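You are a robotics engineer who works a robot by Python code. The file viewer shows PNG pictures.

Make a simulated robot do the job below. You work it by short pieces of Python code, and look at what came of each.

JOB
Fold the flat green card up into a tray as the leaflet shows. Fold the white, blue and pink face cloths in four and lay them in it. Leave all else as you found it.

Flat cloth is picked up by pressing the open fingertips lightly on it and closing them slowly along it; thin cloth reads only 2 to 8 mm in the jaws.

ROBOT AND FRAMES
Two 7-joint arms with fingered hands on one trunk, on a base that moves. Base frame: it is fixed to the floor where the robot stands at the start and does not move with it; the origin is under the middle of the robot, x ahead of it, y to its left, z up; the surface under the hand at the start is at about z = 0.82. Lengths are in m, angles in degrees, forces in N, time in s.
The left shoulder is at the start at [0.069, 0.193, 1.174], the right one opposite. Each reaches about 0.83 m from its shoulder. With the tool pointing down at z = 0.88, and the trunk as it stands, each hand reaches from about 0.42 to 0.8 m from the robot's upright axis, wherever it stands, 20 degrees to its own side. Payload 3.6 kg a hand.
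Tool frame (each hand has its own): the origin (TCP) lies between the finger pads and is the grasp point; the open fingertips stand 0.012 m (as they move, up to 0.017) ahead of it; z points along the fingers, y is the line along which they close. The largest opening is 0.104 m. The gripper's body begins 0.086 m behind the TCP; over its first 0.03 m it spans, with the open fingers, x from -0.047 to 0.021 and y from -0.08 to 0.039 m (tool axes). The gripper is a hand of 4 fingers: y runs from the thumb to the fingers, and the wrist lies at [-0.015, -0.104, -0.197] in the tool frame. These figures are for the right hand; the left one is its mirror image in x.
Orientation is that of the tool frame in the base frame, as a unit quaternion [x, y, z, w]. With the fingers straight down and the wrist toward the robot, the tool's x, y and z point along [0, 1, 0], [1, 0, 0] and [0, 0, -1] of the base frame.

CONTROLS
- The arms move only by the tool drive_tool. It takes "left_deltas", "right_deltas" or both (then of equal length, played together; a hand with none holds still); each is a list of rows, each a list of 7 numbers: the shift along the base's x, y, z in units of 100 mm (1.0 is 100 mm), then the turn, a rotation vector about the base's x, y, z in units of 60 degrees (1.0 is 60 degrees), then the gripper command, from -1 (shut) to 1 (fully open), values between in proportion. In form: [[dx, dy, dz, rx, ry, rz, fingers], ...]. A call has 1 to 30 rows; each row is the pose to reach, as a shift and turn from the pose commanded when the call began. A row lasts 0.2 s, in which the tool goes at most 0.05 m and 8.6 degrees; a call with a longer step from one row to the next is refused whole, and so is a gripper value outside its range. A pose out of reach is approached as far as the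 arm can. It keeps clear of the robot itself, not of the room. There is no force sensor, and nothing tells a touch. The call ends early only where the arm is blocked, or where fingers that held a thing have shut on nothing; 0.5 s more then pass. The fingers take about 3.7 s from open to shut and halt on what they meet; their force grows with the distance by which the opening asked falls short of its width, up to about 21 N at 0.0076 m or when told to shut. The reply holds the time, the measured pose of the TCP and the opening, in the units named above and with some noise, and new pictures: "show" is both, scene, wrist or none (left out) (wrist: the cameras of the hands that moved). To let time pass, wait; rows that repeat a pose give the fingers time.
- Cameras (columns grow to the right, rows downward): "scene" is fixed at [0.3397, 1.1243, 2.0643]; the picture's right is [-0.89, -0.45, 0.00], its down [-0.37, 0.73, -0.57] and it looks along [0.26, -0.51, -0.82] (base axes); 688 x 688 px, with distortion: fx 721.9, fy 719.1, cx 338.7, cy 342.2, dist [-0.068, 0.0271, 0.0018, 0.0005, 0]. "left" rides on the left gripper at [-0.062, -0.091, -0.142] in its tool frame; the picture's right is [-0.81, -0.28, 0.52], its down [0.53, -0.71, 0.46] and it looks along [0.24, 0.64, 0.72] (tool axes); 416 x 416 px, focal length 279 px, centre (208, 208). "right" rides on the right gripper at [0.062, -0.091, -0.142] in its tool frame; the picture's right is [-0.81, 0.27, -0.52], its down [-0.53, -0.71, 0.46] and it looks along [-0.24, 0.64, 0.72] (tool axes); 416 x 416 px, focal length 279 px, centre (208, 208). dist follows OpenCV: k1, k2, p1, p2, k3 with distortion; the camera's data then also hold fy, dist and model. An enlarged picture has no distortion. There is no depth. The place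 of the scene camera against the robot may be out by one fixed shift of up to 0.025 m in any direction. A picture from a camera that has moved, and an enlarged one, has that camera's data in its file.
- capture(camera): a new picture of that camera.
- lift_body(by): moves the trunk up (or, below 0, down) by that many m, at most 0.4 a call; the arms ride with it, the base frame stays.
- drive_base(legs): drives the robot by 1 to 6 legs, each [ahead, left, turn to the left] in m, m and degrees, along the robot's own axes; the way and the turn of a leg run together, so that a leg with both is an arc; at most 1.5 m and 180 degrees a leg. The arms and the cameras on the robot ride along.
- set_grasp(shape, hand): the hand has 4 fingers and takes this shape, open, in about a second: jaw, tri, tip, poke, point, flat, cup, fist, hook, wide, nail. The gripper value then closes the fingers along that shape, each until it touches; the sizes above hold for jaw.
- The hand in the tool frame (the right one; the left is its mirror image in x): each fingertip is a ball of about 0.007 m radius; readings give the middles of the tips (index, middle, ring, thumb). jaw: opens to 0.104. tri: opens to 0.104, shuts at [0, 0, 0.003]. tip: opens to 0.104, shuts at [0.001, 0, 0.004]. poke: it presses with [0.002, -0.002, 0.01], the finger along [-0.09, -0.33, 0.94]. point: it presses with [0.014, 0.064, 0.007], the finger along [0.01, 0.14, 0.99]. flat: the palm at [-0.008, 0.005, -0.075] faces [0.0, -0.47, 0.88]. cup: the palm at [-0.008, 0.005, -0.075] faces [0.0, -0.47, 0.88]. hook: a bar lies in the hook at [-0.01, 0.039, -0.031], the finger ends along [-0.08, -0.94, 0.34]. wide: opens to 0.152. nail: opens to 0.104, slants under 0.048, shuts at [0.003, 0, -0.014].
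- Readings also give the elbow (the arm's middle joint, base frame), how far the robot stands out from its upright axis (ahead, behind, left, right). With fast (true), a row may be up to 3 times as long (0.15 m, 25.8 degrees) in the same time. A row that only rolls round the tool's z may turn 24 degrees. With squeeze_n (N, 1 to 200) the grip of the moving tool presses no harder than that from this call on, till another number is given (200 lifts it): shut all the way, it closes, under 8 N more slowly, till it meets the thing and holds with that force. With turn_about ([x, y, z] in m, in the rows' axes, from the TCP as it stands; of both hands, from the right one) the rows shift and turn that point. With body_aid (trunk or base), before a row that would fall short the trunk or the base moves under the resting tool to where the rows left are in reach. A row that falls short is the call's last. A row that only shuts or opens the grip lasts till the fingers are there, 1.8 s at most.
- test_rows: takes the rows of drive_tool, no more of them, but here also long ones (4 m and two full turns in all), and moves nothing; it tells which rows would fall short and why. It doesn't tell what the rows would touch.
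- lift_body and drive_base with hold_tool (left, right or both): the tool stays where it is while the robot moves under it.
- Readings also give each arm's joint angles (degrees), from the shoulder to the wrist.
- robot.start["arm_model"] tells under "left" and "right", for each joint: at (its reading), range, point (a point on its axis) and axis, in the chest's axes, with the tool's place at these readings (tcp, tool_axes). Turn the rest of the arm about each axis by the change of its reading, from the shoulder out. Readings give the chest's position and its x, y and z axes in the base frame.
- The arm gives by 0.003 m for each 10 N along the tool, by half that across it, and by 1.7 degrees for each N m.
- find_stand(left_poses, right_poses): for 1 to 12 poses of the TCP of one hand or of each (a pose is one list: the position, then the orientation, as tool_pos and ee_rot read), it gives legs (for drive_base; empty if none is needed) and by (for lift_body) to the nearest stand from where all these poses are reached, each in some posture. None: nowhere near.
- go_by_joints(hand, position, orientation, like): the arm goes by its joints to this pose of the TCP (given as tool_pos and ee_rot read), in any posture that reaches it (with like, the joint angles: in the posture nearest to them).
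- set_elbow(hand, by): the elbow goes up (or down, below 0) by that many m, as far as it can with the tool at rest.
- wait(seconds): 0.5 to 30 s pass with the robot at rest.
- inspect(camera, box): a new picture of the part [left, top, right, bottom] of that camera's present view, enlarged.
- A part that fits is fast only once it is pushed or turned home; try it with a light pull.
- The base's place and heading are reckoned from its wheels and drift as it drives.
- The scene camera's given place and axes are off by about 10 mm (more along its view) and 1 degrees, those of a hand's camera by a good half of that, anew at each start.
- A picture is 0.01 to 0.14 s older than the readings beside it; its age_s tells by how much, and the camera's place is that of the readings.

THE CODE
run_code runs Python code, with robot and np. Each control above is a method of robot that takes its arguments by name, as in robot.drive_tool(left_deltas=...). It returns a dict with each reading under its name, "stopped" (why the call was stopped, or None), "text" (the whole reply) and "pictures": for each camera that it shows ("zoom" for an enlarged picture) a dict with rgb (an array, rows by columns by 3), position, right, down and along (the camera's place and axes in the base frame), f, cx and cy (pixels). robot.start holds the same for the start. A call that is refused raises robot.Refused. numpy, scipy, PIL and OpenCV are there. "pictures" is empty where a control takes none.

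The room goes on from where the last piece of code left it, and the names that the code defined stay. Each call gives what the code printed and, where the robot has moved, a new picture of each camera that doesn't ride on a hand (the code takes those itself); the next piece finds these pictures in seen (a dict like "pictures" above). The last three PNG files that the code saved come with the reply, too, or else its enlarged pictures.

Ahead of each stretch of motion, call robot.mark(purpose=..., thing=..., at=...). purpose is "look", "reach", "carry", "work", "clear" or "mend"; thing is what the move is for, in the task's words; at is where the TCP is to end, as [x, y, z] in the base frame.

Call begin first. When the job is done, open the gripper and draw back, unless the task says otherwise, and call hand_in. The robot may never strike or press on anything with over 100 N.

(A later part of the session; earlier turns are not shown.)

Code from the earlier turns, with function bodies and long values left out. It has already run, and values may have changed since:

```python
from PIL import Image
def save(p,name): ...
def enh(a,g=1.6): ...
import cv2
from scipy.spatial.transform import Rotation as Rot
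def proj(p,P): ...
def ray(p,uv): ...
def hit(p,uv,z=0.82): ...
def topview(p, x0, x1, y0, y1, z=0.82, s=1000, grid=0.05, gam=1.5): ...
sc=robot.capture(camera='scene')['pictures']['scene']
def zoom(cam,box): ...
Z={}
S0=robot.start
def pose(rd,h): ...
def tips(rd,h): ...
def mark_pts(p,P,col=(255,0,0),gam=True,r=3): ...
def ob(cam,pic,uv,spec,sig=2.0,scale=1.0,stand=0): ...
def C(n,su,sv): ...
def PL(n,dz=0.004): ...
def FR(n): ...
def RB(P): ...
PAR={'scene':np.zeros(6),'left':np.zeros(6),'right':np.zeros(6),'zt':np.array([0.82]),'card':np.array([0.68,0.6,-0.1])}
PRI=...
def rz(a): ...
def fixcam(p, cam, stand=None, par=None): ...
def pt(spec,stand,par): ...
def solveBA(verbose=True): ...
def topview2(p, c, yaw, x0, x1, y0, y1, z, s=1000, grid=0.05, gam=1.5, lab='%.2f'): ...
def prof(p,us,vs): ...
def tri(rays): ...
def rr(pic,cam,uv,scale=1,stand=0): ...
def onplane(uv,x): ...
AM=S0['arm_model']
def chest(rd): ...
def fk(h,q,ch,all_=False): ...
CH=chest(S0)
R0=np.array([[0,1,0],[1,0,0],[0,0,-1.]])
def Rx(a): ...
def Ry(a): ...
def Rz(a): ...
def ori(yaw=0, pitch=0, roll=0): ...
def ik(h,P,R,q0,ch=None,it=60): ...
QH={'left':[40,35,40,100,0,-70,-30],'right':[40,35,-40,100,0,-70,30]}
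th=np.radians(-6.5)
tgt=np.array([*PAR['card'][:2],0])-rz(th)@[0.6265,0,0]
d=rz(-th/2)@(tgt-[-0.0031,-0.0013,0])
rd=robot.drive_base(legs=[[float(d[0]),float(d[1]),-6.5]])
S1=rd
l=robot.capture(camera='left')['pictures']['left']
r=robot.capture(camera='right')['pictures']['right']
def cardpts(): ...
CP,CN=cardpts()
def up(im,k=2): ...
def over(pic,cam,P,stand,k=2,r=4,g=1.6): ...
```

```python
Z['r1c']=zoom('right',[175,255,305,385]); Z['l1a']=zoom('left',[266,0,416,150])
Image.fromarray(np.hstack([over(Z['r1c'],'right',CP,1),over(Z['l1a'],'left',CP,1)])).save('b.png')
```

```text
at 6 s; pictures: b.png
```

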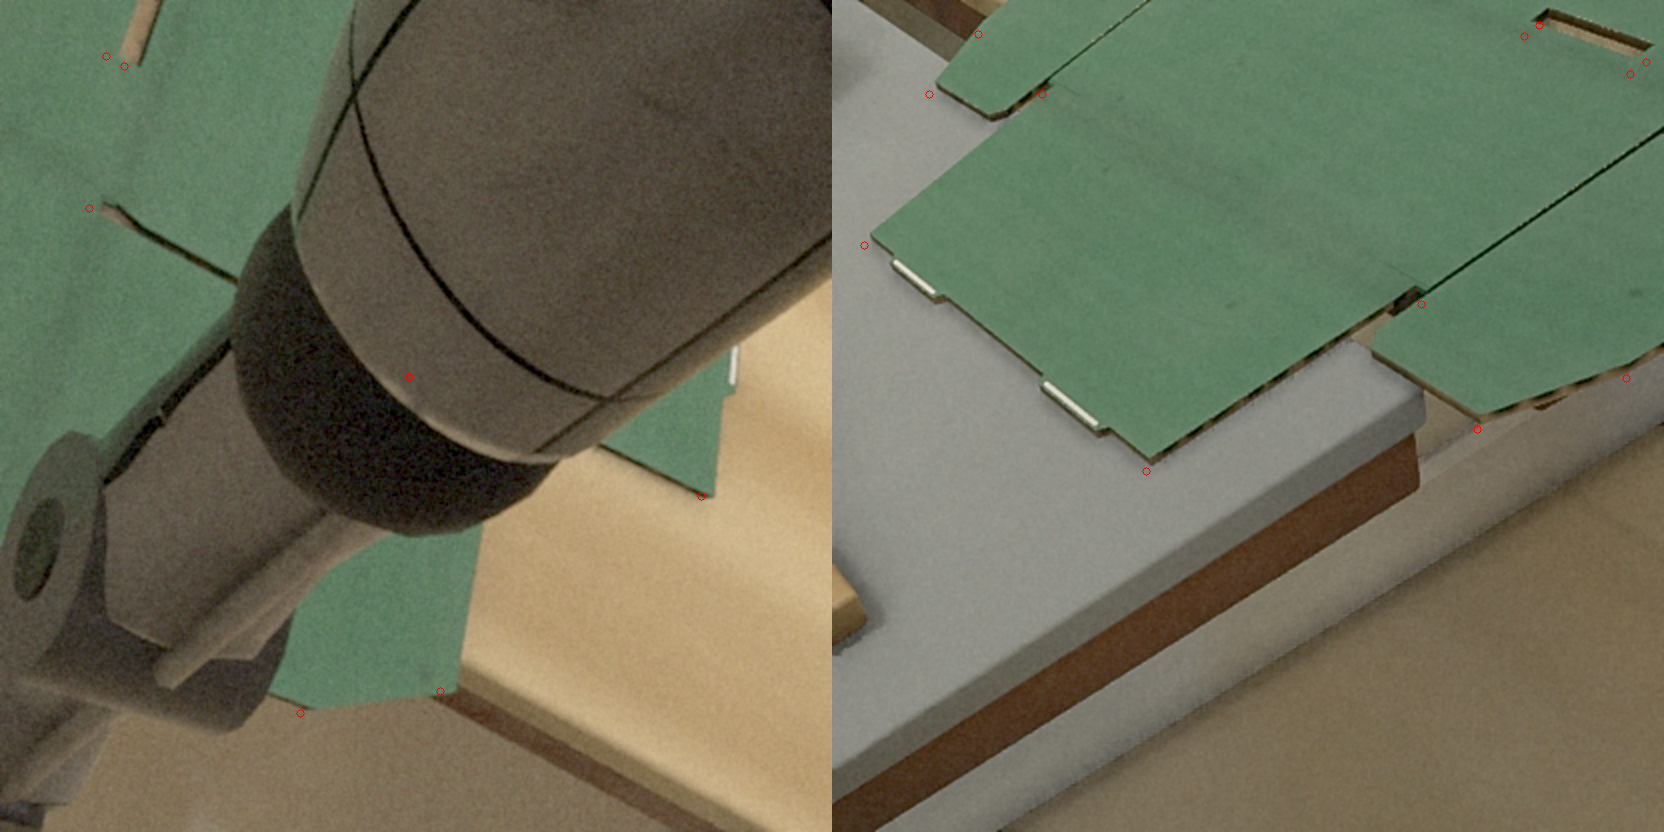

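```python
for uv,sp in [((104,207),C('slit',-1,-1)),((714,497),C('inner',-1,-1)),((456,692),C('ear2',-1,-1)),((311,711),C('ear1',-1,-1)),((137,66),C('s_oo',-1,-1))]: ob('right',Z['r1c'],uv,sp,3,0.5,1)
for uv,sp in [((871-832,233),C('inner',1,1)),((1152-832,458),C('inner',1,-1)),((1482-832,415),C('ear2',1,-1)),((937-832,84),C('ear2',1,1)),((1426-832,290),C('outer',1,-1)),((1547-832,8),C('s_ii',1,-1)),((1654-832,45),C('s_io',1,-1))]: ob('left',Z['l1a'],uv,sp,3,0.5,1)
for uv,sp in [((296,131),C('wall',1,1)),((178,191),C('slit',1,1)),((139,236),C('s_io',1,1)),((124,227),C('s_oo',1,1)),((51,284),C('s_ii',1,1))]: ob('right',Z['r1a'],uv,sp,3,0.5,1)
for uv,sp in [((1654-832,481),C('s_oi',-1,-1)),((1642-832,474),C('s_ii',-1,-1))]: ob('right',Z['r1b'],uv,sp,3,0.5,1)
_pt=pt
def pt(spec,stand,par):
    if spec[0]=='tool': return _pt(('robot',spec[2]+spec[3]@par['t_'+spec[1]]),stand,par)
    return _pt(spec,stand,par)
PAR['t_DIP']=np.array([0.0149,0.0522,-0.013]);PAR['t_PIP']=np.array([0.0162,0.0441,-0.0368]);PAR['t_IP']=np.array([0.0103,-0.0527,-0.0191])
def TP(n,rd,h='right'): return ('tool',n,*pose(rd,h))
ob('scene',Z['rh'],(101,459),TP('DIP',S0),2.5);ob('scene',Z['rh'],(133,419),TP('PIP',S0),2.5);ob('scene',Z['rh'],(381,527),TP('IP',S0),2.5)
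ob('right',Z['rt'],(338,77),TP('DIP',S0),2,416/624);ob('right',Z['rt'],(402,30),TP('PIP',S0),2,416/624);ob('right',Z['rt2'],(318,255),TP('IP',S0),4,416/624)
ob('scene',Z['rh1'],(122,387),TP('DIP',S1),2.5,1,1);ob('scene',Z['rh1'],(148,363),TP('PIP',S1),2.5,1,1);ob('scene',Z['rh1'],(445,533),TP('IP',S1),2.5,1,1)
ob('scene',Z['rh1'],(474,556),RB(tips(S1,'right')[3]),4,1,1)
PRI['st1']=(np.zeros(3),np.array([0.02,0.02,0.015]))
sd=solveBA()
```

```text
scene [-0.0108 -0.0017  0.0011 -0.0098 -0.0123  0.0046] [0.0028 0.0021 0.0026 0.0014 0.0019 0.0015]
left [ 0.0073 -0.0005  0.0038 -0.0068 -0.0033 -0.0138] [0.0007 0.0007 0.0014 0.0025 0.0022 0.0017]
right [ 0.0037 -0.0048 -0.0018 -0.0024 -0.0071  0.0042] [0.0007 0.0007 0.001  0.0024 0.0023 0.0019]
zt [0.822] [0.001]
card [ 0.7045  0.6324 -0.0979] [0.0011 0.0009 0.0015]
c_wall [0.1452 0.1558] [0.0004 0.0004]
c_slit [0.1457 0.0931] [0.0004 0.0003]
c_ear2 [0.2316 0.1379] [0.0005 0.0004]
c_ear1 [0.2064 0.15  ] [0.0005 0.0004]
c_outer [0.2137 0.0924] [0.0005 0.0003]
c_inner [0.2822 0.0854] [0.0005 0.0003]
c_s_io [0.1393 0.0667] [0.0004 0.0003]
c_s_ii [0.1393 0.0301] [0.0003 0.0002]
c_s_oi [0.1434 0.0301] [0.0004 0.0003]
c_s_oo [0.1432 0.0666] [0.0003 0.0003]
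p_wFR [ 0.7813 -0.1274] [0.0016 0.0014]
p_wFL [0.8097 0.1292] [0.0015 0.0012]
p_wNR [ 0.5216 -0.0958] [0.0009 0.0008]
p_wNL [0.5501 0.1604] [0.0013 0.0015]
p_pFR [ 1.08   -0.2448] [0.0022 0.0021]
p_pFL [1.1044 0.0105] [0.0021 0.0017]
p_pNR [ 0.8188 -0.217 ] [0.0018 0.0021]
p_pNL [0.8442 0.0388] [0.0016 0.0013]
p_bFR [ 0.7275 -0.4426] [0.0018 0.0023]
p_bFL [ 0.7789 -0.1907] [0.0016 0.0019]
p_bNL [ 0.5227 -0.135 ] [0.0009 0.0009]
f_leafTL [1.0763 0.7139 1.086 ] [0.0026 0.0019 0.0023]
f_leafB [0.8871 0.4792 0.845 ] [0.0024 0.0016 0.0022]
f_leafC [0.8603 0.3481 0.8451] [0.0025 0.0016 0.0022]
f_leafD [0.9282 0.4717 0.918 ] [0.0024 0.0015 0.0019]
f_leafE [0.975  0.6232 0.946 ] [0.0024 0.0016 0.002 ]
st1 [ 0.0017 -0.0005  0.0047] [0.0014 0.0015 0.0019]
t_DIP [ 0.0143  0.0535 -0.0122] [0.0008 0.0011 0.0013]
t_PIP [ 0.0157  0.0447 -0.0364] [0.0008 0.001  0.0011]
t_IP [ 0.0094 -0.0523 -0.0185] [0.0012 0.0008 0.0021]
rms 0.45278482306482604
at 6 s; pictures: none, as the robot has not moved
```

```python
from scipy.interpolate import PchipInterpolator, CubicHermiteSpline
WF=np.array([*PAR['card'][:2],0.8217]); WY=float(PAR['card'][2]); STAND=1
def _st(): return PAR['st%d'%STAND]
def W2T(p,R=None):
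    s=_st(); P=rz(-s[2])@(rz(WY)@np.array(p,float)+WF-[s[0],s[1],0])
    return P if R is None else (P,rz(WY-s[2])@R)
def T2W(p,R=None):
    s=_st(); P=rz(-WY)@(rz(s[2])@np.array(p,float)+[s[0],s[1],0]-WF)
    return P if R is None else (P,rz(s[2]-WY)@R)
def wcam(pic,cam,stand=None):
    q=fixcam(pic,cam,STAND if stand is None else stand); q['position']=rz(-WY)@(q['position']-WF)
    for k in('right','down','along'): q[k]=rz(-WY)@q[k]
    return q
WMAX=0.1036
CMD={h:[*pose(S1,h),WMAX] for h in('left','right')}; RD=S1
def cur(h): return (*T2W(CMD[h][0],CMD[h][1]),CMD[h][2])
def ang(A,B): return np.degrees(np.linalg.norm(Rot.from_matrix(A@B.T).as_rotvec()))
def path(start,keys,v=0.04,w=7.0,gw=0.0056):
    # keys: (p,R,width[,speed]) in the work frame -> rows along a smooth curve
    K=[start]+[tuple(k) for k in keys]; T=[0]
    for a,b in zip(K,K[1:]):
        vv=b[3] if len(b)>3 else v
        T.append(T[-1]+max(np.linalg.norm(np.array(b[0])-a[0])/vv,ang(a[1],b[1])/w,abs(a[2]-b[2])/gw,0.3))
    Y=np.array([np.r_[k[0],Rot.from_matrix(k[1]@K[0][1].T).as_rotvec(),k[2]] for k in K]); T=np.array(T)
    f=PchipInterpolator(T,Y); D=f.derivative()(T)
    D[0]=0.6*(Y[1]-Y[0])/(T[1]-T[0]); D[-1]=0.6*(Y[-1]-Y[-2])/(T[-1]-T[-2]); f=CubicHermiteSpline(T,Y,D)
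    n=int(np.ceil(T[-1]))
    while True:
        rows=[(y[:3],Rot.from_rotvec(y[3:6]).as_matrix()@K[0][1],float(np.clip(y[6],0,WMAX))) for y in f(np.linspace(0,T[-1],n+1)[1:])]
        s=[start]+rows
        if max(max(np.linalg.norm(b[0]-a[0])/0.048,ang(a[1],b[1])/8.3) for a,b in zip(s,s[1:]))<=1: return rows
        n+=1
def deltas(h,rows,base=None):
    p0,Rb=(base or CMD[h])[:2]; out=[]
    for p,R,w in rows:
        P,Rt=W2T(p,R); out.append([float(x) for x in (*((P-p0)*10),*(np.degrees(Rot.from_matrix(Rt@Rb.T).as_rotvec())/60),np.clip(2*w/WMAX-1,-1,1))])
    return out
def pad(L,Rr):
    n=max(len(L or []),len(Rr or []))
    return [None if not x else list(x)+[x[-1]]*(n-len(x)) for x in(L,Rr)],n
def test(left=None,right=None):
    (L,Rr),n=pad(left,right); idx=np.unique(np.linspace(0,n-1,min(n,30)).round().astype(int)); kw={}
    if L: kw['left_deltas']=deltas('left',[L[i] for i in idx])
    if Rr: kw['right_deltas']=deltas('right',[Rr[i] for i in idx])
    print('test',n,'rows:',robot.test_rows(**kw)['text'])
def wpose(h,rd=None): return T2W(*pose(rd or RD,h))
def wtips(h,rd=None):
    p,R=wpose(h,rd); return p+np.array((rd or RD)[h+'_fingertips'])@R.T
def status(hs=('left','right')):
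    for h in hs:
        p,R=wpose(h); c=cur(h)
        print(h,'at',p.round(4),'err mm',((p-c[0])*1000).round(1),'deg',round(ang(R,c[1]),1),'w',RD[h+'_width'],'q',RD[h+'_joint angles'])
        print('   tips',wtips(h).round(4).tolist())
def go(left=None,right=None,**kw):
    global RD
    (L,Rr),n=pad(left,right); nc=int(np.ceil(n/30)); cuts=np.linspace(0,n,nc+1).round().astype(int)
    for a,b in zip(cuts,cuts[1:]):
        k=dict(kw)
        if L: k['left_deltas']=deltas('left',L[a:b])
        if Rr: k['right_deltas']=deltas('right',Rr[a:b])
        RD=robot.drive_tool(**k)
        for h,X in(('left',L),('right',Rr)):
            if X: CMD[h]=[*W2T(X[b-1][0],X[b-1][1]),X[b-1][2]]
        if RD['stopped']:
            print('STOPPED',RD['stopped']); print(RD['text']); return False
    extra=[l for l in RD['text'].split('\n') if ':' not in l or l.split(':')[0] not in RD]
    if extra: print(extra)
    return True
def mark(purpose,thing,p): robot.mark(purpose=purpose,thing=thing,at=[float(x) for x in W2T(p)])
def caps(h,p,R,w):
    m=np.array([1,1,1] if h=='right' else [-1,1,1]); f=w/WMAX; y=0.0075+w/2
    L=[('index',(0.005,0.031,-0.079),(0.006,y,0.004),0.009),('midP',(-0.013,0.036,-0.085),(-0.011,0.04+0.023*f,-0.044),0.01),('mid',(-0.011,0.04+0.023*f,-0.044),(-0.011,y,0.004),0.009),
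       ('ring',(-0.035,0.031,-0.079),(-0.028,y,0.0),0.009),('thP',(0,-0.027,-0.087),(0,-0.02-0.022*f,-0.05),0.016),('th',(0,-0.02-0.022*f,-0.05),(0,-y,0.003),0.009),
       ('palm1',(0.003,0.022,-0.092),(0.0,-0.05,-0.135),0.022),('palm2',(-0.028,0.022,-0.092),(-0.028,-0.05,-0.135),0.022),
       ('wrist',(-0.015,-0.065,-0.145),(-0.015,-0.104,-0.197),0.047),('cam',(0.062,-0.10,-0.158),(0.03,-0.08,-0.15),0.022)]
    return [(n,p+R@(np.array(a)*m),p+R@(np.array(b)*m),r) for n,a,b,r in L]
def cloud(cs,n=8):
    t=np.linspace(0,1,n)[:,None]
    return np.vstack([a+(b-a)*t for _,a,b,r in cs]),np.repeat([c[3] for c in cs],n),np.repeat([c[0] for c in cs],n)
def clear2(L,Rr):
    (L,Rr),n=pad(L or [cur('left')],Rr or [cur('right')]); best=(9,)
    for i,(a,b) in enumerate(zip(L,Rr)):
        A,ra,na=cloud(caps('left',*a)); B,rb,nb=cloud(caps('right',*b))
        D=np.linalg.norm(A[:,None]-B[None],axis=2)-ra[:,None]-rb[None]; j=np.unravel_index(D.argmin(),D.shape)
        if D[j]<best[0]: best=(round(float(D[j]),3),i,str(na[j[0]]),str(nb[j[1]]))
    print('hand-hand clearance',best)
def follow(h,rows,step=3):
    q=np.array(RD[h+'_joint angles']); ch=chest(RD)
    for i,(p,R,w) in enumerate(rows):
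        q,e,m=ik(h,*W2T(p,R),q,ch,it=14)
        if i%step==0 or i==len(rows)-1: print('  ',i,q.round(0),round(e,4),round(m))
def tcp_for(tip_w,R,tip_t): return np.array(tip_w,float)-R@np.array(tip_t,float)
print(cur('left')[0],cur('right')[0],T2W([0.0832,0.6927,0]))
Rf=ori(0,65); TH=np.array([0,-0.0275,0.004])
pf=tcp_for([-0.142,0,-0.022],Rf,TH); ppre=pf-[0.04,0,-0.004]
Lp=path(cur('left'),[([-0.25,0.2,0.09],ori(0,28),0.07),(ppre,Rf,0.04)])
Rh=ori(70,0)
Rp=path(cur('right'),[([-0.01,-0.13,0.06],Rh,WMAX),([0,-0.13,0.022],Rh,WMAX,0.02)])
print(len(Lp),len(Rp),pf); test(Lp,Rp); clear2(Lp,Rp); follow('left',Lp); follow('right',Rp)
```

```text
[-0.33254905  0.47961069  0.1548    ] [-0.13184897 -0.10560965  0.1226    ] [-0.62566762 -0.00094122 -0.8217    ]
14 14 [-0.13400323  0.          0.00461394]
test 14 rows: left hand would fall short: row 4, 5, 6, 7, 8, 9, 10, 11, 12, 13, 14 (row 4: joint 4 at its end (1 is at the shoulder); short by 0.036 m and 3.0 degrees; another posture of the arm reaches the last pose; with body_aid the robot looks for a place from which the rows are in reach)
left fingertips at the last pose, as now bent (base frame): [[0.559, 0.638, 0.882], [0.562, 0.655, 0.882], [0.561, 0.672, 0.885], [0.51, 0.649, 0.776]]
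right fingertips at the last pose, as now bent (base frame): [[0.713, 0.554, 0.84], [0.728, 0.548, 0.839], [0.744, 0.54, 0.843], [0.667, 0.446, 0.841]]
hand-hand clearance (0.168, 13, 'index', 'index')
   0 [-15.  45.  69. 131.  76. -82.  -2.] 0.0 13
   3 [-16.  40.  53. 144.  56. -70.  15.] 0.0421 0
   6 [ -9.  29.  13. 144.  10. -64.  26.] 0.1386 0
   9 [ -3.   9. -18. 143. -34. -38.  31.] 0.0 1
   12 [ -5. -23. -10. 110. -28.  18.   0.] 0.0179 0
   13 [ -0. -22. -14. 101.  -6.  26. -20.] 0.0 1
   0 [ 89.  43. -63. 123.  41. -90.  63.] 0.0 21
   3 [ 94.  48. -69. 113.  55. -68.  38.] 0.0 31
   6 [ 95.  45. -68.  94.  77. -59.  -5.] 0.0 50
   9 [ 94.  36. -64.  73.  91. -65. -40.] 0.0 50
   12 [ 91.  30. -60.  60.  91. -67. -52.] 0.0 48
   13 [ 90.  28. -59.  57.  90. -66. -54.] 0.0 49
at 6 s; pictures: scene
```

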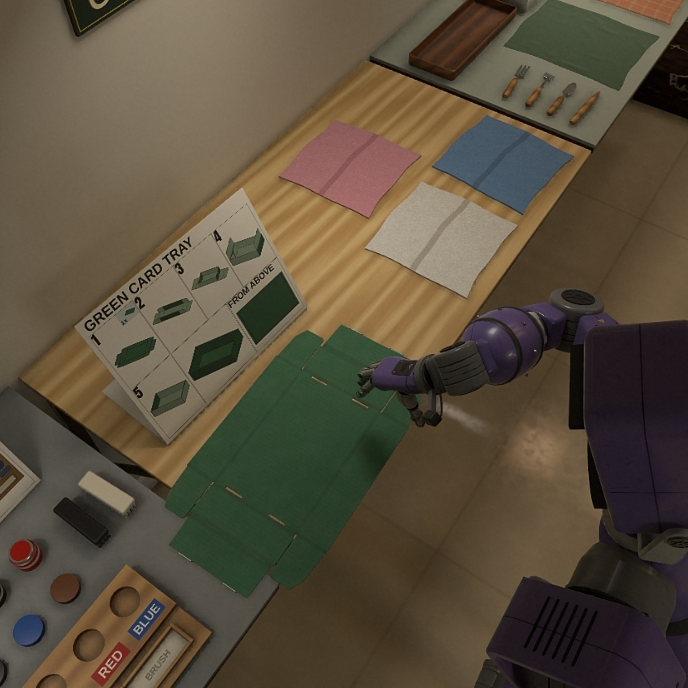

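```python
for via in ([[-0.22,0.33,0.11],ori(0,35),0.075],[[-0.2,0.25,0.08],ori(-5,45),0.07],[[-0.17,0.2,0.10],ori(0,40),0.07]):
    Lp=path(cur('left'),[via,(ppre,Rf,0.04)]); test(Lp)
follow('left',Lp,2)
```

```text
test 14 rows: every row is in reach
left fingertips at the last pose, as now bent (base frame): [[0.559, 0.638, 0.882], [0.562, 0.655, 0.882], [0.561, 0.672, 0.885], [0.51, 0.649, 0.776]]
test 14 rows: every row is in reach
left fingertips at the last pose, as now bent (base frame): [[0.559, 0.638, 0.882], [0.562, 0.655, 0.882], [0.561, 0.672, 0.885], [0.51, 0.649, 0.776]]
test 14 rows: left hand would fall short: row 5, 6, 7, 8, 9, 10, 11, 12, 13, 14 (row 5: joint 4 at its end (1 is at the shoulder); short by 0.023 m and 3.0 degrees; another posture of the arm reaches the last pose; with body_aid the robot looks for a place from which the rows are in reach)
left fingertips at the last pose, as now bent (base frame): [[0.559, 0.638, 0.882], [0.562, 0.655, 0.882], [0.561, 0.672, 0.885], [0.51, 0.649, 0.776]]
   0 [-14.  46.  68. 130.  75. -81.  -2.] 0.0 14
   2 [-13.  46.  56. 139.  63. -69.  10.] 0.0 5
   4 [ -4.  45.  32. 144.  37. -60.  26.] 0.0092 0
   6 [  8.  36.   6. 144.   7. -56.  32.] 0.0113 0
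   8 [  7.  19.  -9. 141. -19. -43.  32.] 0.0 3
   10 [  1.  -2. -16. 128. -54. -17.  44.] 0.0 16
   12 [ -3. -23.  -9. 109. -26.  18.  -1.] 0.0143 0
   13 [ -0. -22. -14. 101.  -5.  26. -21.] 0.0 1
at 6 s; pictures: scene
```

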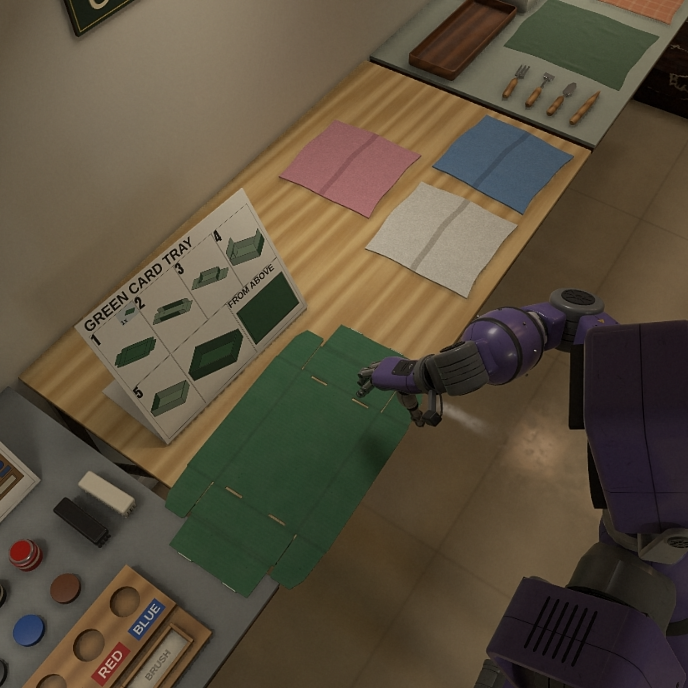

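```python
HV=0.0915; HU=0.1475; EU=0.1447; WH=0.0643; OH=0.0655; TW=0.006; IH=0.0633
def Tm(R=np.eye(3),t=(0,0,0)): M=np.eye(4); M[:3,:3]=R; M[:3,3]=t; return M
def ap(M,P): return np.array(P,float)@M[:3,:3].T+M[:3,3]
ST0=dict(x=0,y=0,z=0.0008,yaw=0,tilt=0,roll=0,N=0,F=0,NL=0,NR=0,FL=0,FR=0,L=0,Lt=0,Li=0,R=0,Rt=0,Ri=0)
def frames(s):
    B=Tm(Rz(s['yaw'])@Ry(-s['tilt'])@Rx(s['roll']),(s['x'],s['y'],s['z'])); F={'base':B}
    for n,sv in(('N',-1),('F',1)):
        W=B@Tm(Ry(-sv*s[n]),(sv*HV,0,0)); F[n]=W
        for e,su in(('L',1),('R',-1)): F[n+e]=W@Tm(Rx(su*s[n+e]),(0,su*EU,0))
    for e,su in(('L',1),('R',-1)):
        F[e]=B@Tm(Rx(su*s[e]),(0,su*HU,0)); F[e+'t']=F[e]@Tm(Rx(su*s[e+'t']),(0,su*OH,0)); F[e+'i']=F[e+'t']@Tm(Rx(su*s[e+'i']),(0,su*TW,0))
    return F
POLY={'base':[(-HV,-HU),(-HV,HU),(HV,HU),(HV,-HU)]}
for n,sv in(('N',-1),('F',1)):
    POLY[n]=[(0,-.1452),(sv*WH,-.1452),(sv*WH,.1452),(0,.1452)]
    for e,su in(('L',1),('R',-1)): POLY[n+e]=[(sv*a,su*b) for a,b in[(.003,0),(.0625,0),(.0585,.0617),(.0464,.0869),(.007,.0869),(.003,.083)]]
for e,su in(('L',1),('R',-1)):
    POLY[e]=[(a,su*b) for a,b in[(-.0924,0),(-.0924,OH),(.0924,OH),(.0924,0)]]
    POLY[e+'t']=[(a,su*b) for a,b in[(-.0885,0),(-.0885,TW),(.0885,TW),(.0885,0)]]
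    POLY[e+'i']=[(a,su*b) for a,b in[(-.0885,0),(-.0854,IH),(-.066,IH),(-.064,IH+.0033),(-.033,IH+.0033),(-.031,IH),(.031,IH),(.033,IH+.0033),(.064,IH+.0033),(.066,IH),(.0854,IH),(.0885,0)]]
def panels(s):
    F=frames(s); return {k:ap(F[k],np.c_[np.array(v),np.zeros(len(v))]) for k,v in POLY.items()}
from matplotlib.path import Path as MPath
def pdist(P,s):
    F=frames(s); out={}
    for k,v in POLY.items():
        L=(P-F[k][:3,3])@F[k][:3,:3]; V=np.array(v); d=np.full(len(P),9.)
        for a,b in zip(V,np.roll(V,-1,0)):
            t=np.clip((L[:,:2]-a)@(b-a)/((b-a)@(b-a)),0,1); d=np.minimum(d,np.linalg.norm(L[:,:2]-a-t[:,None]*(b-a),axis=1))
        d[MPath(V).contains_points(L[:,:2])]=0; out[k]=np.hypot(d,L[:,2])-0.0008
    return out
def edgeX(y): return -0.127+0.032*y
def tdist(P): dx=edgeX(P[:,1])-P[:,0]; return np.where((dx<0)&(P[:,2]<0),np.maximum(dx,P[:,2]),np.hypot(np.maximum(dx,0),np.maximum(P[:,2],0)))
def clear(h,rows,s,thr=0.008,capf=None):
    best={}
    for i,r_ in enumerate(rows):
        P,rad,nm=cloud((capf or caps)(h,*r_),10); D=pdist(P,s[i] if isinstance(s,list) else s); D['table']=tdist(P)
        for k,d in D.items():
            d=d-rad; j=d.argmin()
            if d[j]<best.get(k,(thr,))[0]: best[k]=(round(float(d[j]),4),i,str(nm[j]))
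    print(h,'near:',best)
def draw(pic,cam,s=None,k=1,pts=None,g=1.6,col=(255,60,60)):
    im=up(enh(pic['rgb'],g),k) if k!=1 else enh(pic['rgb'],g).copy(); q=wcam(pic,cam)
    def pp(P):
        z=(P-q['position'])@q['along']; return (proj(q,P)+.5)*k-.5,z
    if s:
        for n,P in panels(s).items():
            for a,b in zip(P,np.roll(P,-1,0)):
                m=max(2,int(np.linalg.norm(a-b)/0.004)); uv,z=pp(a+(b-a)*np.linspace(0,1,m)[:,None])
                for u,zz in zip(uv,z):
                    if zz>0.02 and np.abs(u).max()<4000: cv2.circle(im,(int(round(u[0])),int(round(u[1]))),1,col,-1)
    if pts is not None:
        uv,z=pp(np.atleast_2d(pts))
        for u,zz in zip(uv,z):
            if zz>0.02 and np.abs(u).max()<4000: cv2.circle(im,(int(round(u[0])),int(round(u[1]))),5,(0,255,255),1)
    return im
CS=dict(ST0)
def near_arc(ths,r=0.049,w=0.04,th_t=TH):
    rows=[]
    for th in ths:
        t=np.radians(th); d=np.array([-np.cos(t),0,np.sin(t)]); n=np.array([-np.sin(t),0,-np.cos(t)])
        R=ori(0,np.interp(th,[15,120],[65,3])); rows.append((tcp_for(np.array([-HV,0,0.0008])+r*d+0.0083*n,R,th_t),R,w))
    return rows
Lp=path(cur('left'),[([-0.2,0.25,0.08],ori(-5,45),0.07),(ppre,Rf,0.04)])
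ths=np.arange(-8,121,8); arc=near_arc(ths)
allL=Lp+path(Lp[-1],[(pf,Rf,0.04)],v=0.015)+arc+path(arc[-1],[([-HV,0,0.045],ori(0,0),0.0),([-HV-0.075,0,0.045],ori(0,0),0),([-HV-0.087,0,0.035],ori(0,14),0)])
test(allL); clear('left',Lp,CS); clear('right',Rp,CS)
clear('left',arc,[dict(CS,N=max(0,t)) for t in ths]); clear('right',[Rp[-1]],dict(CS,N=130)); clear2(allL,[Rp[-1]])
```

```text
Traceback (most recent call last):
  File "code17", line 23, in <module>
    from matplotlib.path import Path as MPath
ModuleNotFoundError: No module named 'matplotlib'
at 6 s; pictures: none, as the robot has not moved
```

```python
def inpoly(V,P):
    ins=np.zeros(len(P),bool)
    for a,b in zip(V,np.roll(V,-1,0)):
        if a[1]!=b[1]: ins^=((a[1]>P[:,1])!=(b[1]>P[:,1]))&(P[:,0]<(b[0]-a[0])*(P[:,1]-a[1])/(b[1]-a[1])+a[0])
    return ins
def pdist(P,s):
    F=frames(s); out={}
    for k,v in POLY.items():
        L=(P-F[k][:3,3])@F[k][:3,:3]; V=np.array(v); d=np.full(len(P),9.)
        for a,b in zip(V,np.roll(V,-1,0)):
            t=np.clip((L[:,:2]-a)@(b-a)/((b-a)@(b-a)),0,1); d=np.minimum(d,np.linalg.norm(L[:,:2]-a-t[:,None]*(b-a),axis=1))
        d[inpoly(V,L[:,:2])]=0; out[k]=np.hypot(d,L[:,2])-0.0008
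    return out
def edgeX(y): return -0.127+0.032*y
def tdist(P): dx=edgeX(P[:,1])-P[:,0]; return np.where((dx<0)&(P[:,2]<0),np.maximum(dx,P[:,2]),np.hypot(np.maximum(dx,0),np.maximum(P[:,2],0)))
def clear(h,rows,s,thr=0.008,capf=None):
    best={}
    for i,r_ in enumerate(rows):
        P,rad,nm=cloud((capf or caps)(h,*r_),10); D=pdist(P,s[i] if isinstance(s,list) else s); D['table']=tdist(P)
        for k,d in D.items():
            d=d-rad; j=d.argmin()
            if d[j]<best.get(k,(thr,))[0]: best[k]=(round(float(d[j]),4),i,str(nm[j]))
    print(h,'near:',best)
def draw(pic,cam,s=None,k=1,pts=None,g=1.6,col=(255,60,60)):
    im=up(enh(pic['rgb'],g),k) if k!=1 else enh(pic['rgb'],g).copy(); q=wcam(pic,cam)
    def pp(P):
        z=(P-q['position'])@q['along']; return (proj(q,P)+.5)*k-.5,z
    if s:
        for n,P in panels(s).items():
            for a,b in zip(P,np.roll(P,-1,0)):
                m=max(2,int(np.linalg.norm(a-b)/0.004)); uv,z=pp(a+(b-a)*np.linspace(0,1,m)[:,None])
                for u,zz in zip(uv,z):
                    if zz>0.02 and np.abs(u).max()<4000: cv2.circle(im,(int(round(u[0])),int(round(u[1]))),1,col,-1)
    if pts is not None:
        uv,z=pp(np.atleast_2d(pts))
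        for u,zz in zip(uv,z):
            if zz>0.02 and np.abs(u).max()<4000: cv2.circle(im,(int(round(u[0])),int(round(u[1]))),5,(0,255,255),1)
    return im
CS=dict(ST0)
def near_arc(ths,r=0.049,w=0.04,th_t=TH):
    rows=[]
    for th in ths:
        t=np.radians(th); d=np.array([-np.cos(t),0,np.sin(t)]); n=np.array([-np.sin(t),0,-np.cos(t)])
        R=ori(0,np.interp(th,[15,120],[65,3])); rows.append((tcp_for(np.array([-HV,0,0.0008])+r*d+0.0083*n,R,th_t),R,w))
    return rows
Lp=path(cur('left'),[([-0.2,0.25,0.08],ori(-5,45),0.07),(ppre,Rf,0.04)])
ths=np.arange(-8,121,8); arc=near_arc(ths)
allL=Lp+path(Lp[-1],[(pf,Rf,0.04)],v=0.015)+arc+path(arc[-1],[([-HV,0,0.045],ori(0,0),0.0),([-HV-0.075,0,0.045],ori(0,0),0),([-HV-0.087,0,0.035],ori(0,14),0)])
test(allL); clear('left',Lp,CS); clear('right',Rp,CS)
clear('left',arc,[dict(CS,N=max(0,t)) for t in ths]); clear('right',[Rp[-1]],dict(CS,N=130)); clear2(allL,[Rp[-1]])
```

```text
test 46 rows: every row is in reach
left fingertips at the last pose, as now bent (base frame): [[0.584, 0.635, 0.868], [0.587, 0.652, 0.867], [0.589, 0.669, 0.871], [0.472, 0.653, 0.841]]
left near: {}
right near: {'base': (0.0074, 13, 'index')}
left near: {'N': (-0.0079, 1, 'th'), 'table': (0.0038, 0, 'th')}
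right near: {'base': (0.0074, 0, 'index')}
hand-hand clearance (0.062, 33, 'index', 'index')
at 6 s; pictures: scene
```

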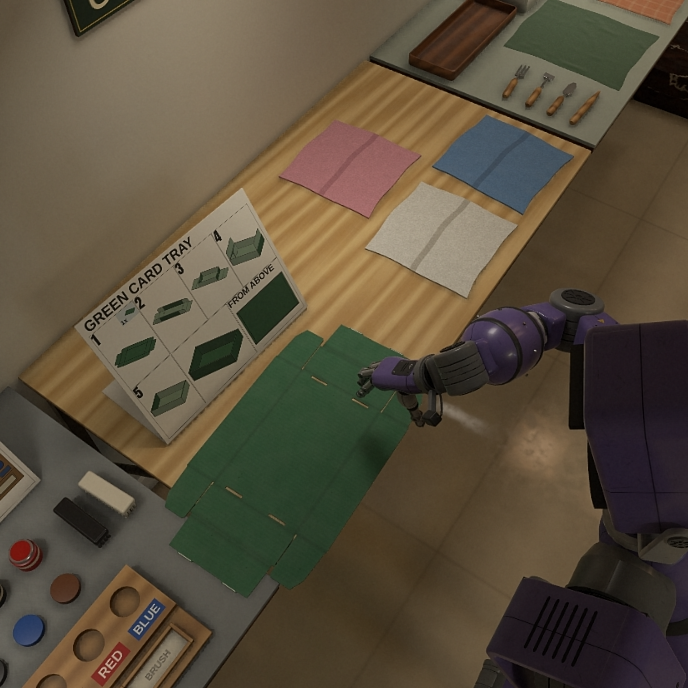

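```python
Rp=path(cur('right'),[([-0.01,-0.13,0.055],Rh,WMAX),([0,-0.13,0.02],Rh,WMAX,0.02),([0,-0.13,0.0115],Rh,WMAX,0.004)])
mark('reach','green card',ppre)
go(Lp,Rp); status()
print(RD['right_fingertips'],RD['left_fingertips'])
def look(box=None,cams=('left','right'),s=None,name='w.png'):
    global PICS
    PICS={c:robot.capture(camera=c)['pictures'][c] for c in cams}
    Image.fromarray(np.hstack([draw(PICS[c],c,s,2) for c in cams])).save(name)
def looks(box,s=None,name='s.png',pts=None):
    global ZS
    ZS=zoom('scene',box); Image.fromarray(draw(ZS,'scene',s,2,pts)).save(name)
look(s=CS); looks([150,315,450,615],CS,pts=np.vstack([wtips('left'),wtips('right')]))
```

```text
left at [-0.1741 -0.0011  0.0093] err mm [-0.1 -1.1  0.7] deg 0.2 w 0.0396 q [16.5, 8.2, -44.4, 100.7, -111.2, -47.6, 105.3]
   tips [[-0.1587, -0.0064, 0.0323], [-0.1591, 0.0099, 0.0318], [-0.1622, 0.0255, 0.0346], [-0.1832, -0.0011, -0.017]]
right at [ 0.0002 -0.131   0.0126] err mm [ 0.2 -1.   1.1] deg 0.3 w 0.1036 q [88.1, 26.8, -55.7, 55.5, 87.6, -67.2, -55.6]
   tips [[0.0147, -0.0744, 0.0099], [0.0307, -0.0787, 0.0084], [0.0469, -0.0856, 0.0124], [-0.0196, -0.1867, 0.0101]]
[[0.0059, 0.0581, 0.0029], [-0.0106, 0.0596, 0.0044], [-0.0282, 0.0587, 0.0003], [-0.0005, -0.0591, 0.0023]] [[-0.0053, 0.0274, 0.0041], [0.011, 0.0267, 0.004], [0.0266, 0.028, 0.0001], [0.0, -0.0277, 0.0029]]
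at 11 s; pictures: scene, w.png, s.png
```

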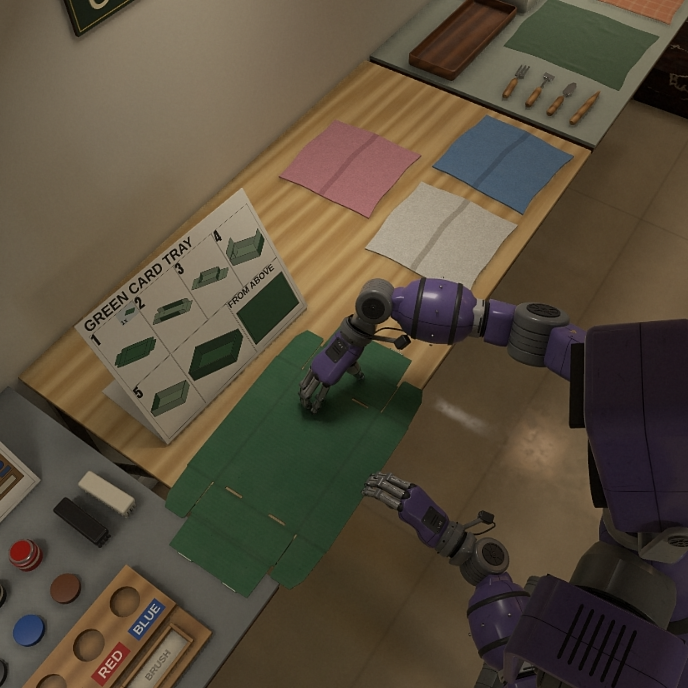

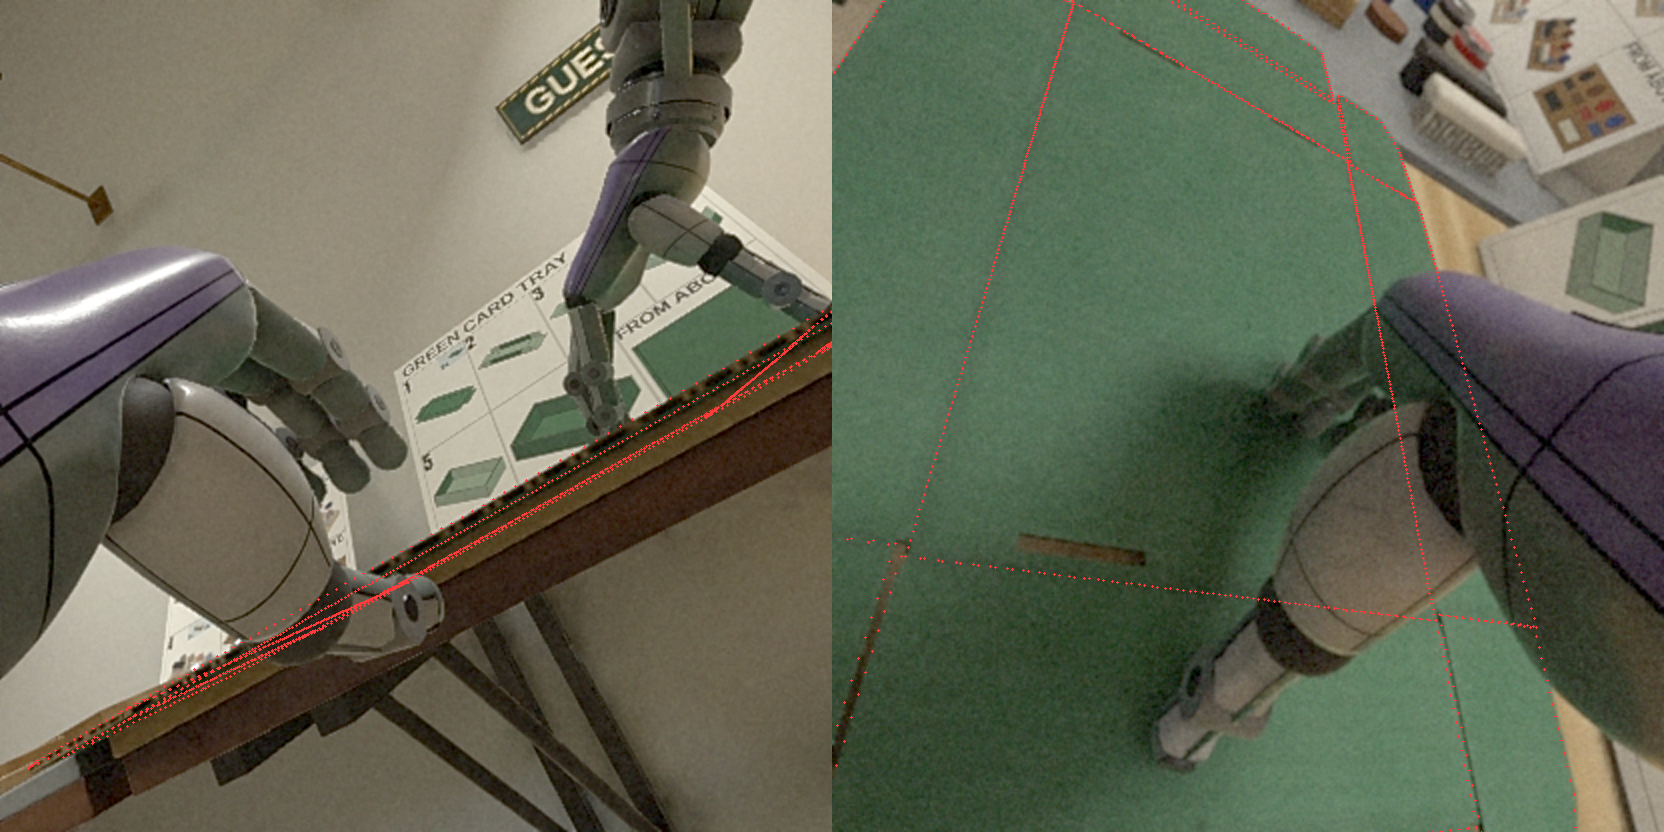

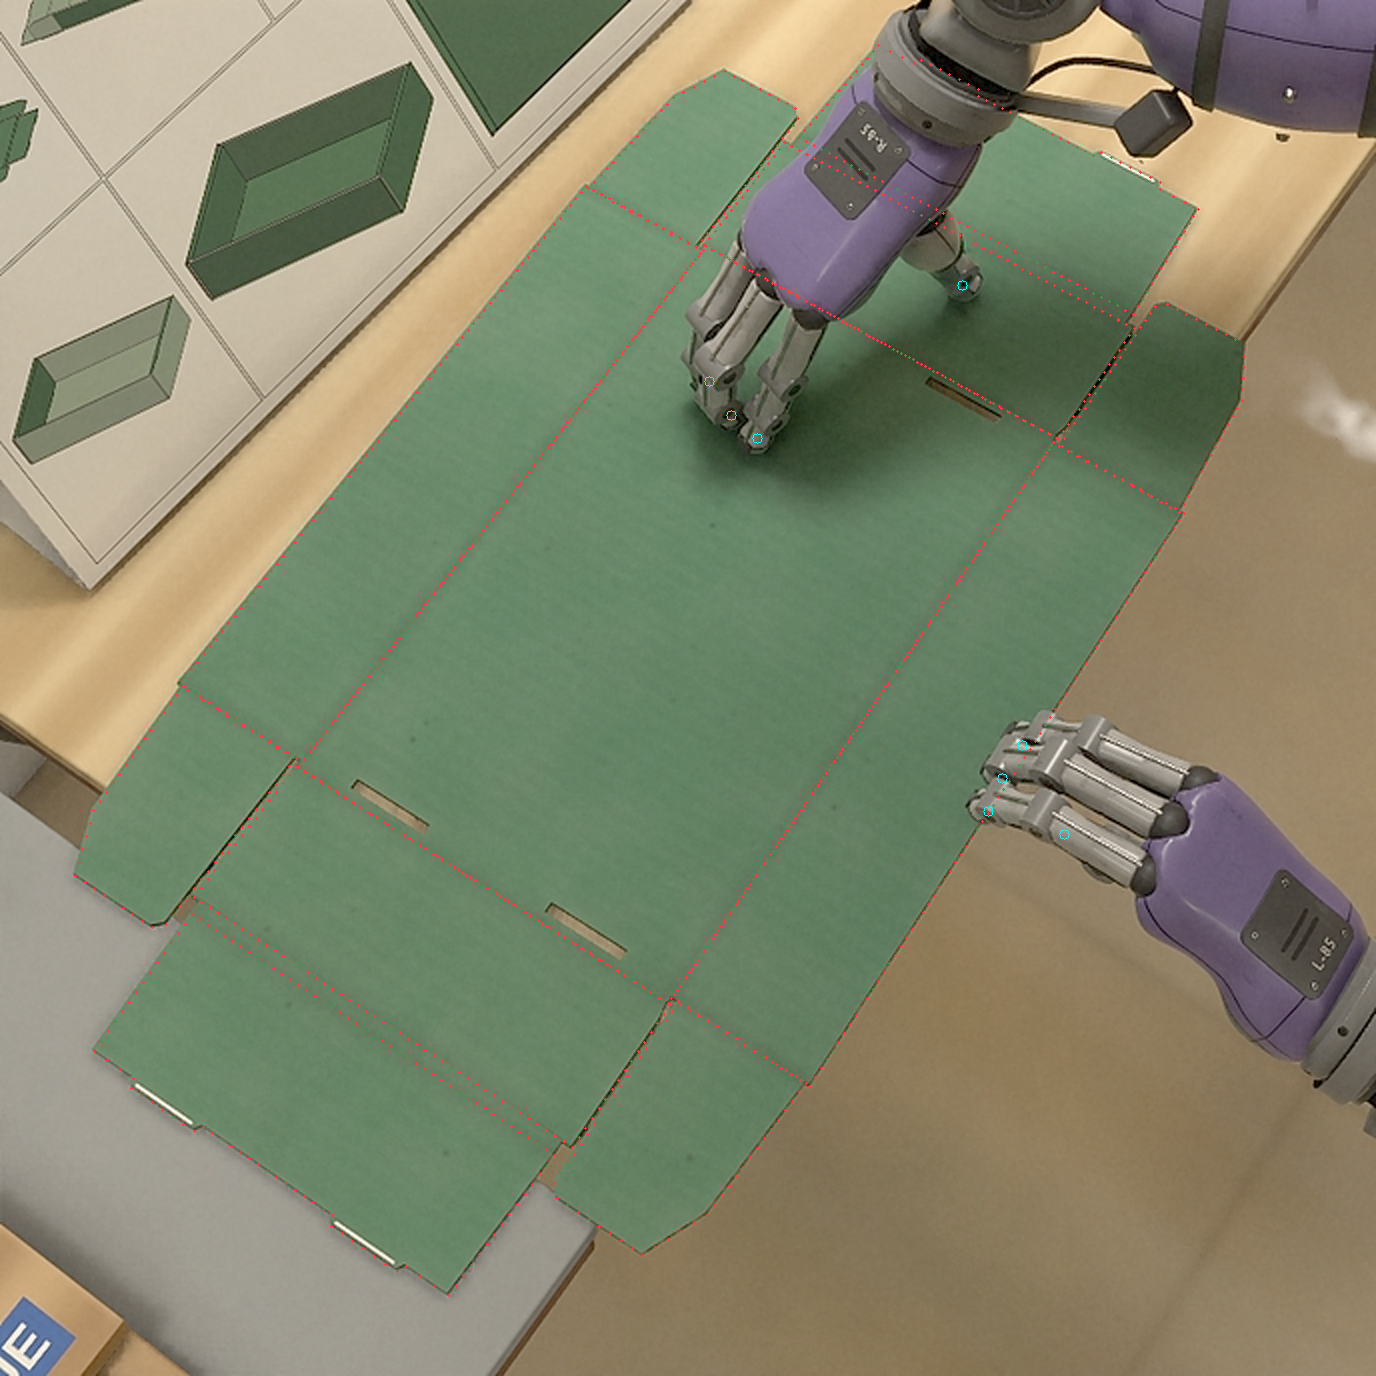

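```python
TH=np.array([0,-0.0277,0.003]); pf=tcp_for([-0.1425,0,-0.017],Rf,TH)
ths=np.arange(2,51,8); arc=near_arc(ths,th_t=TH)
Lp=path(cur('left'),[(pf,Rf,0.04)],v=0.014)+arc
Rp=path(cur('right'),[([0,-0.13,0.009],Rh,WMAX)],v=0.002)
mark('work','green card near long wall',arc[-1][0])
go(Lp,Rp); status(); print(RD['right_fingertips'],RD['left_fingertips'])
CS['N']=50
look(s=CS); looks([150,315,450,615],CS,pts=np.vstack([wtips('left'),wtips('right')]))
```

```text
left at [-0.1141 -0.      0.0535] err mm [-2.4 -0.  -1. ] deg 0.3 w 0.0429 q [33.8, 10.4, -46.9, 114.8, -52.3, -58.6, 58.5]
   tips [[-0.0916, -0.0054, 0.0696], [-0.0921, 0.0109, 0.0693], [-0.0939, 0.0265, 0.073], [-0.1348, 0.0019, 0.0302]]
right at [ 0.0024 -0.1296  0.0187] err mm [2.4 0.4 9.7] deg 1.2 w 0.0987 q [88.2, 27.1, -55.3, 56.2, 87.6, -66.7, -55.5]
   tips [[0.0171, -0.073, 0.0167], [0.0343, -0.0785, 0.016], [0.0493, -0.0844, 0.0197], [-0.0181, -0.1851, 0.0168]]
[[0.0059, 0.0581, 0.0029], [-0.0121, 0.0589, 0.0038], [-0.0282, 0.0587, 0.0003], [-0.0001, -0.0592, 0.0009]] [[-0.0053, 0.0274, 0.0041], [0.011, 0.0267, 0.004], [0.0266, 0.028, 0.0001], [0.0018, -0.0311, 0.0023]]
at 14 s; pictures: scene, w.png, s.png
```

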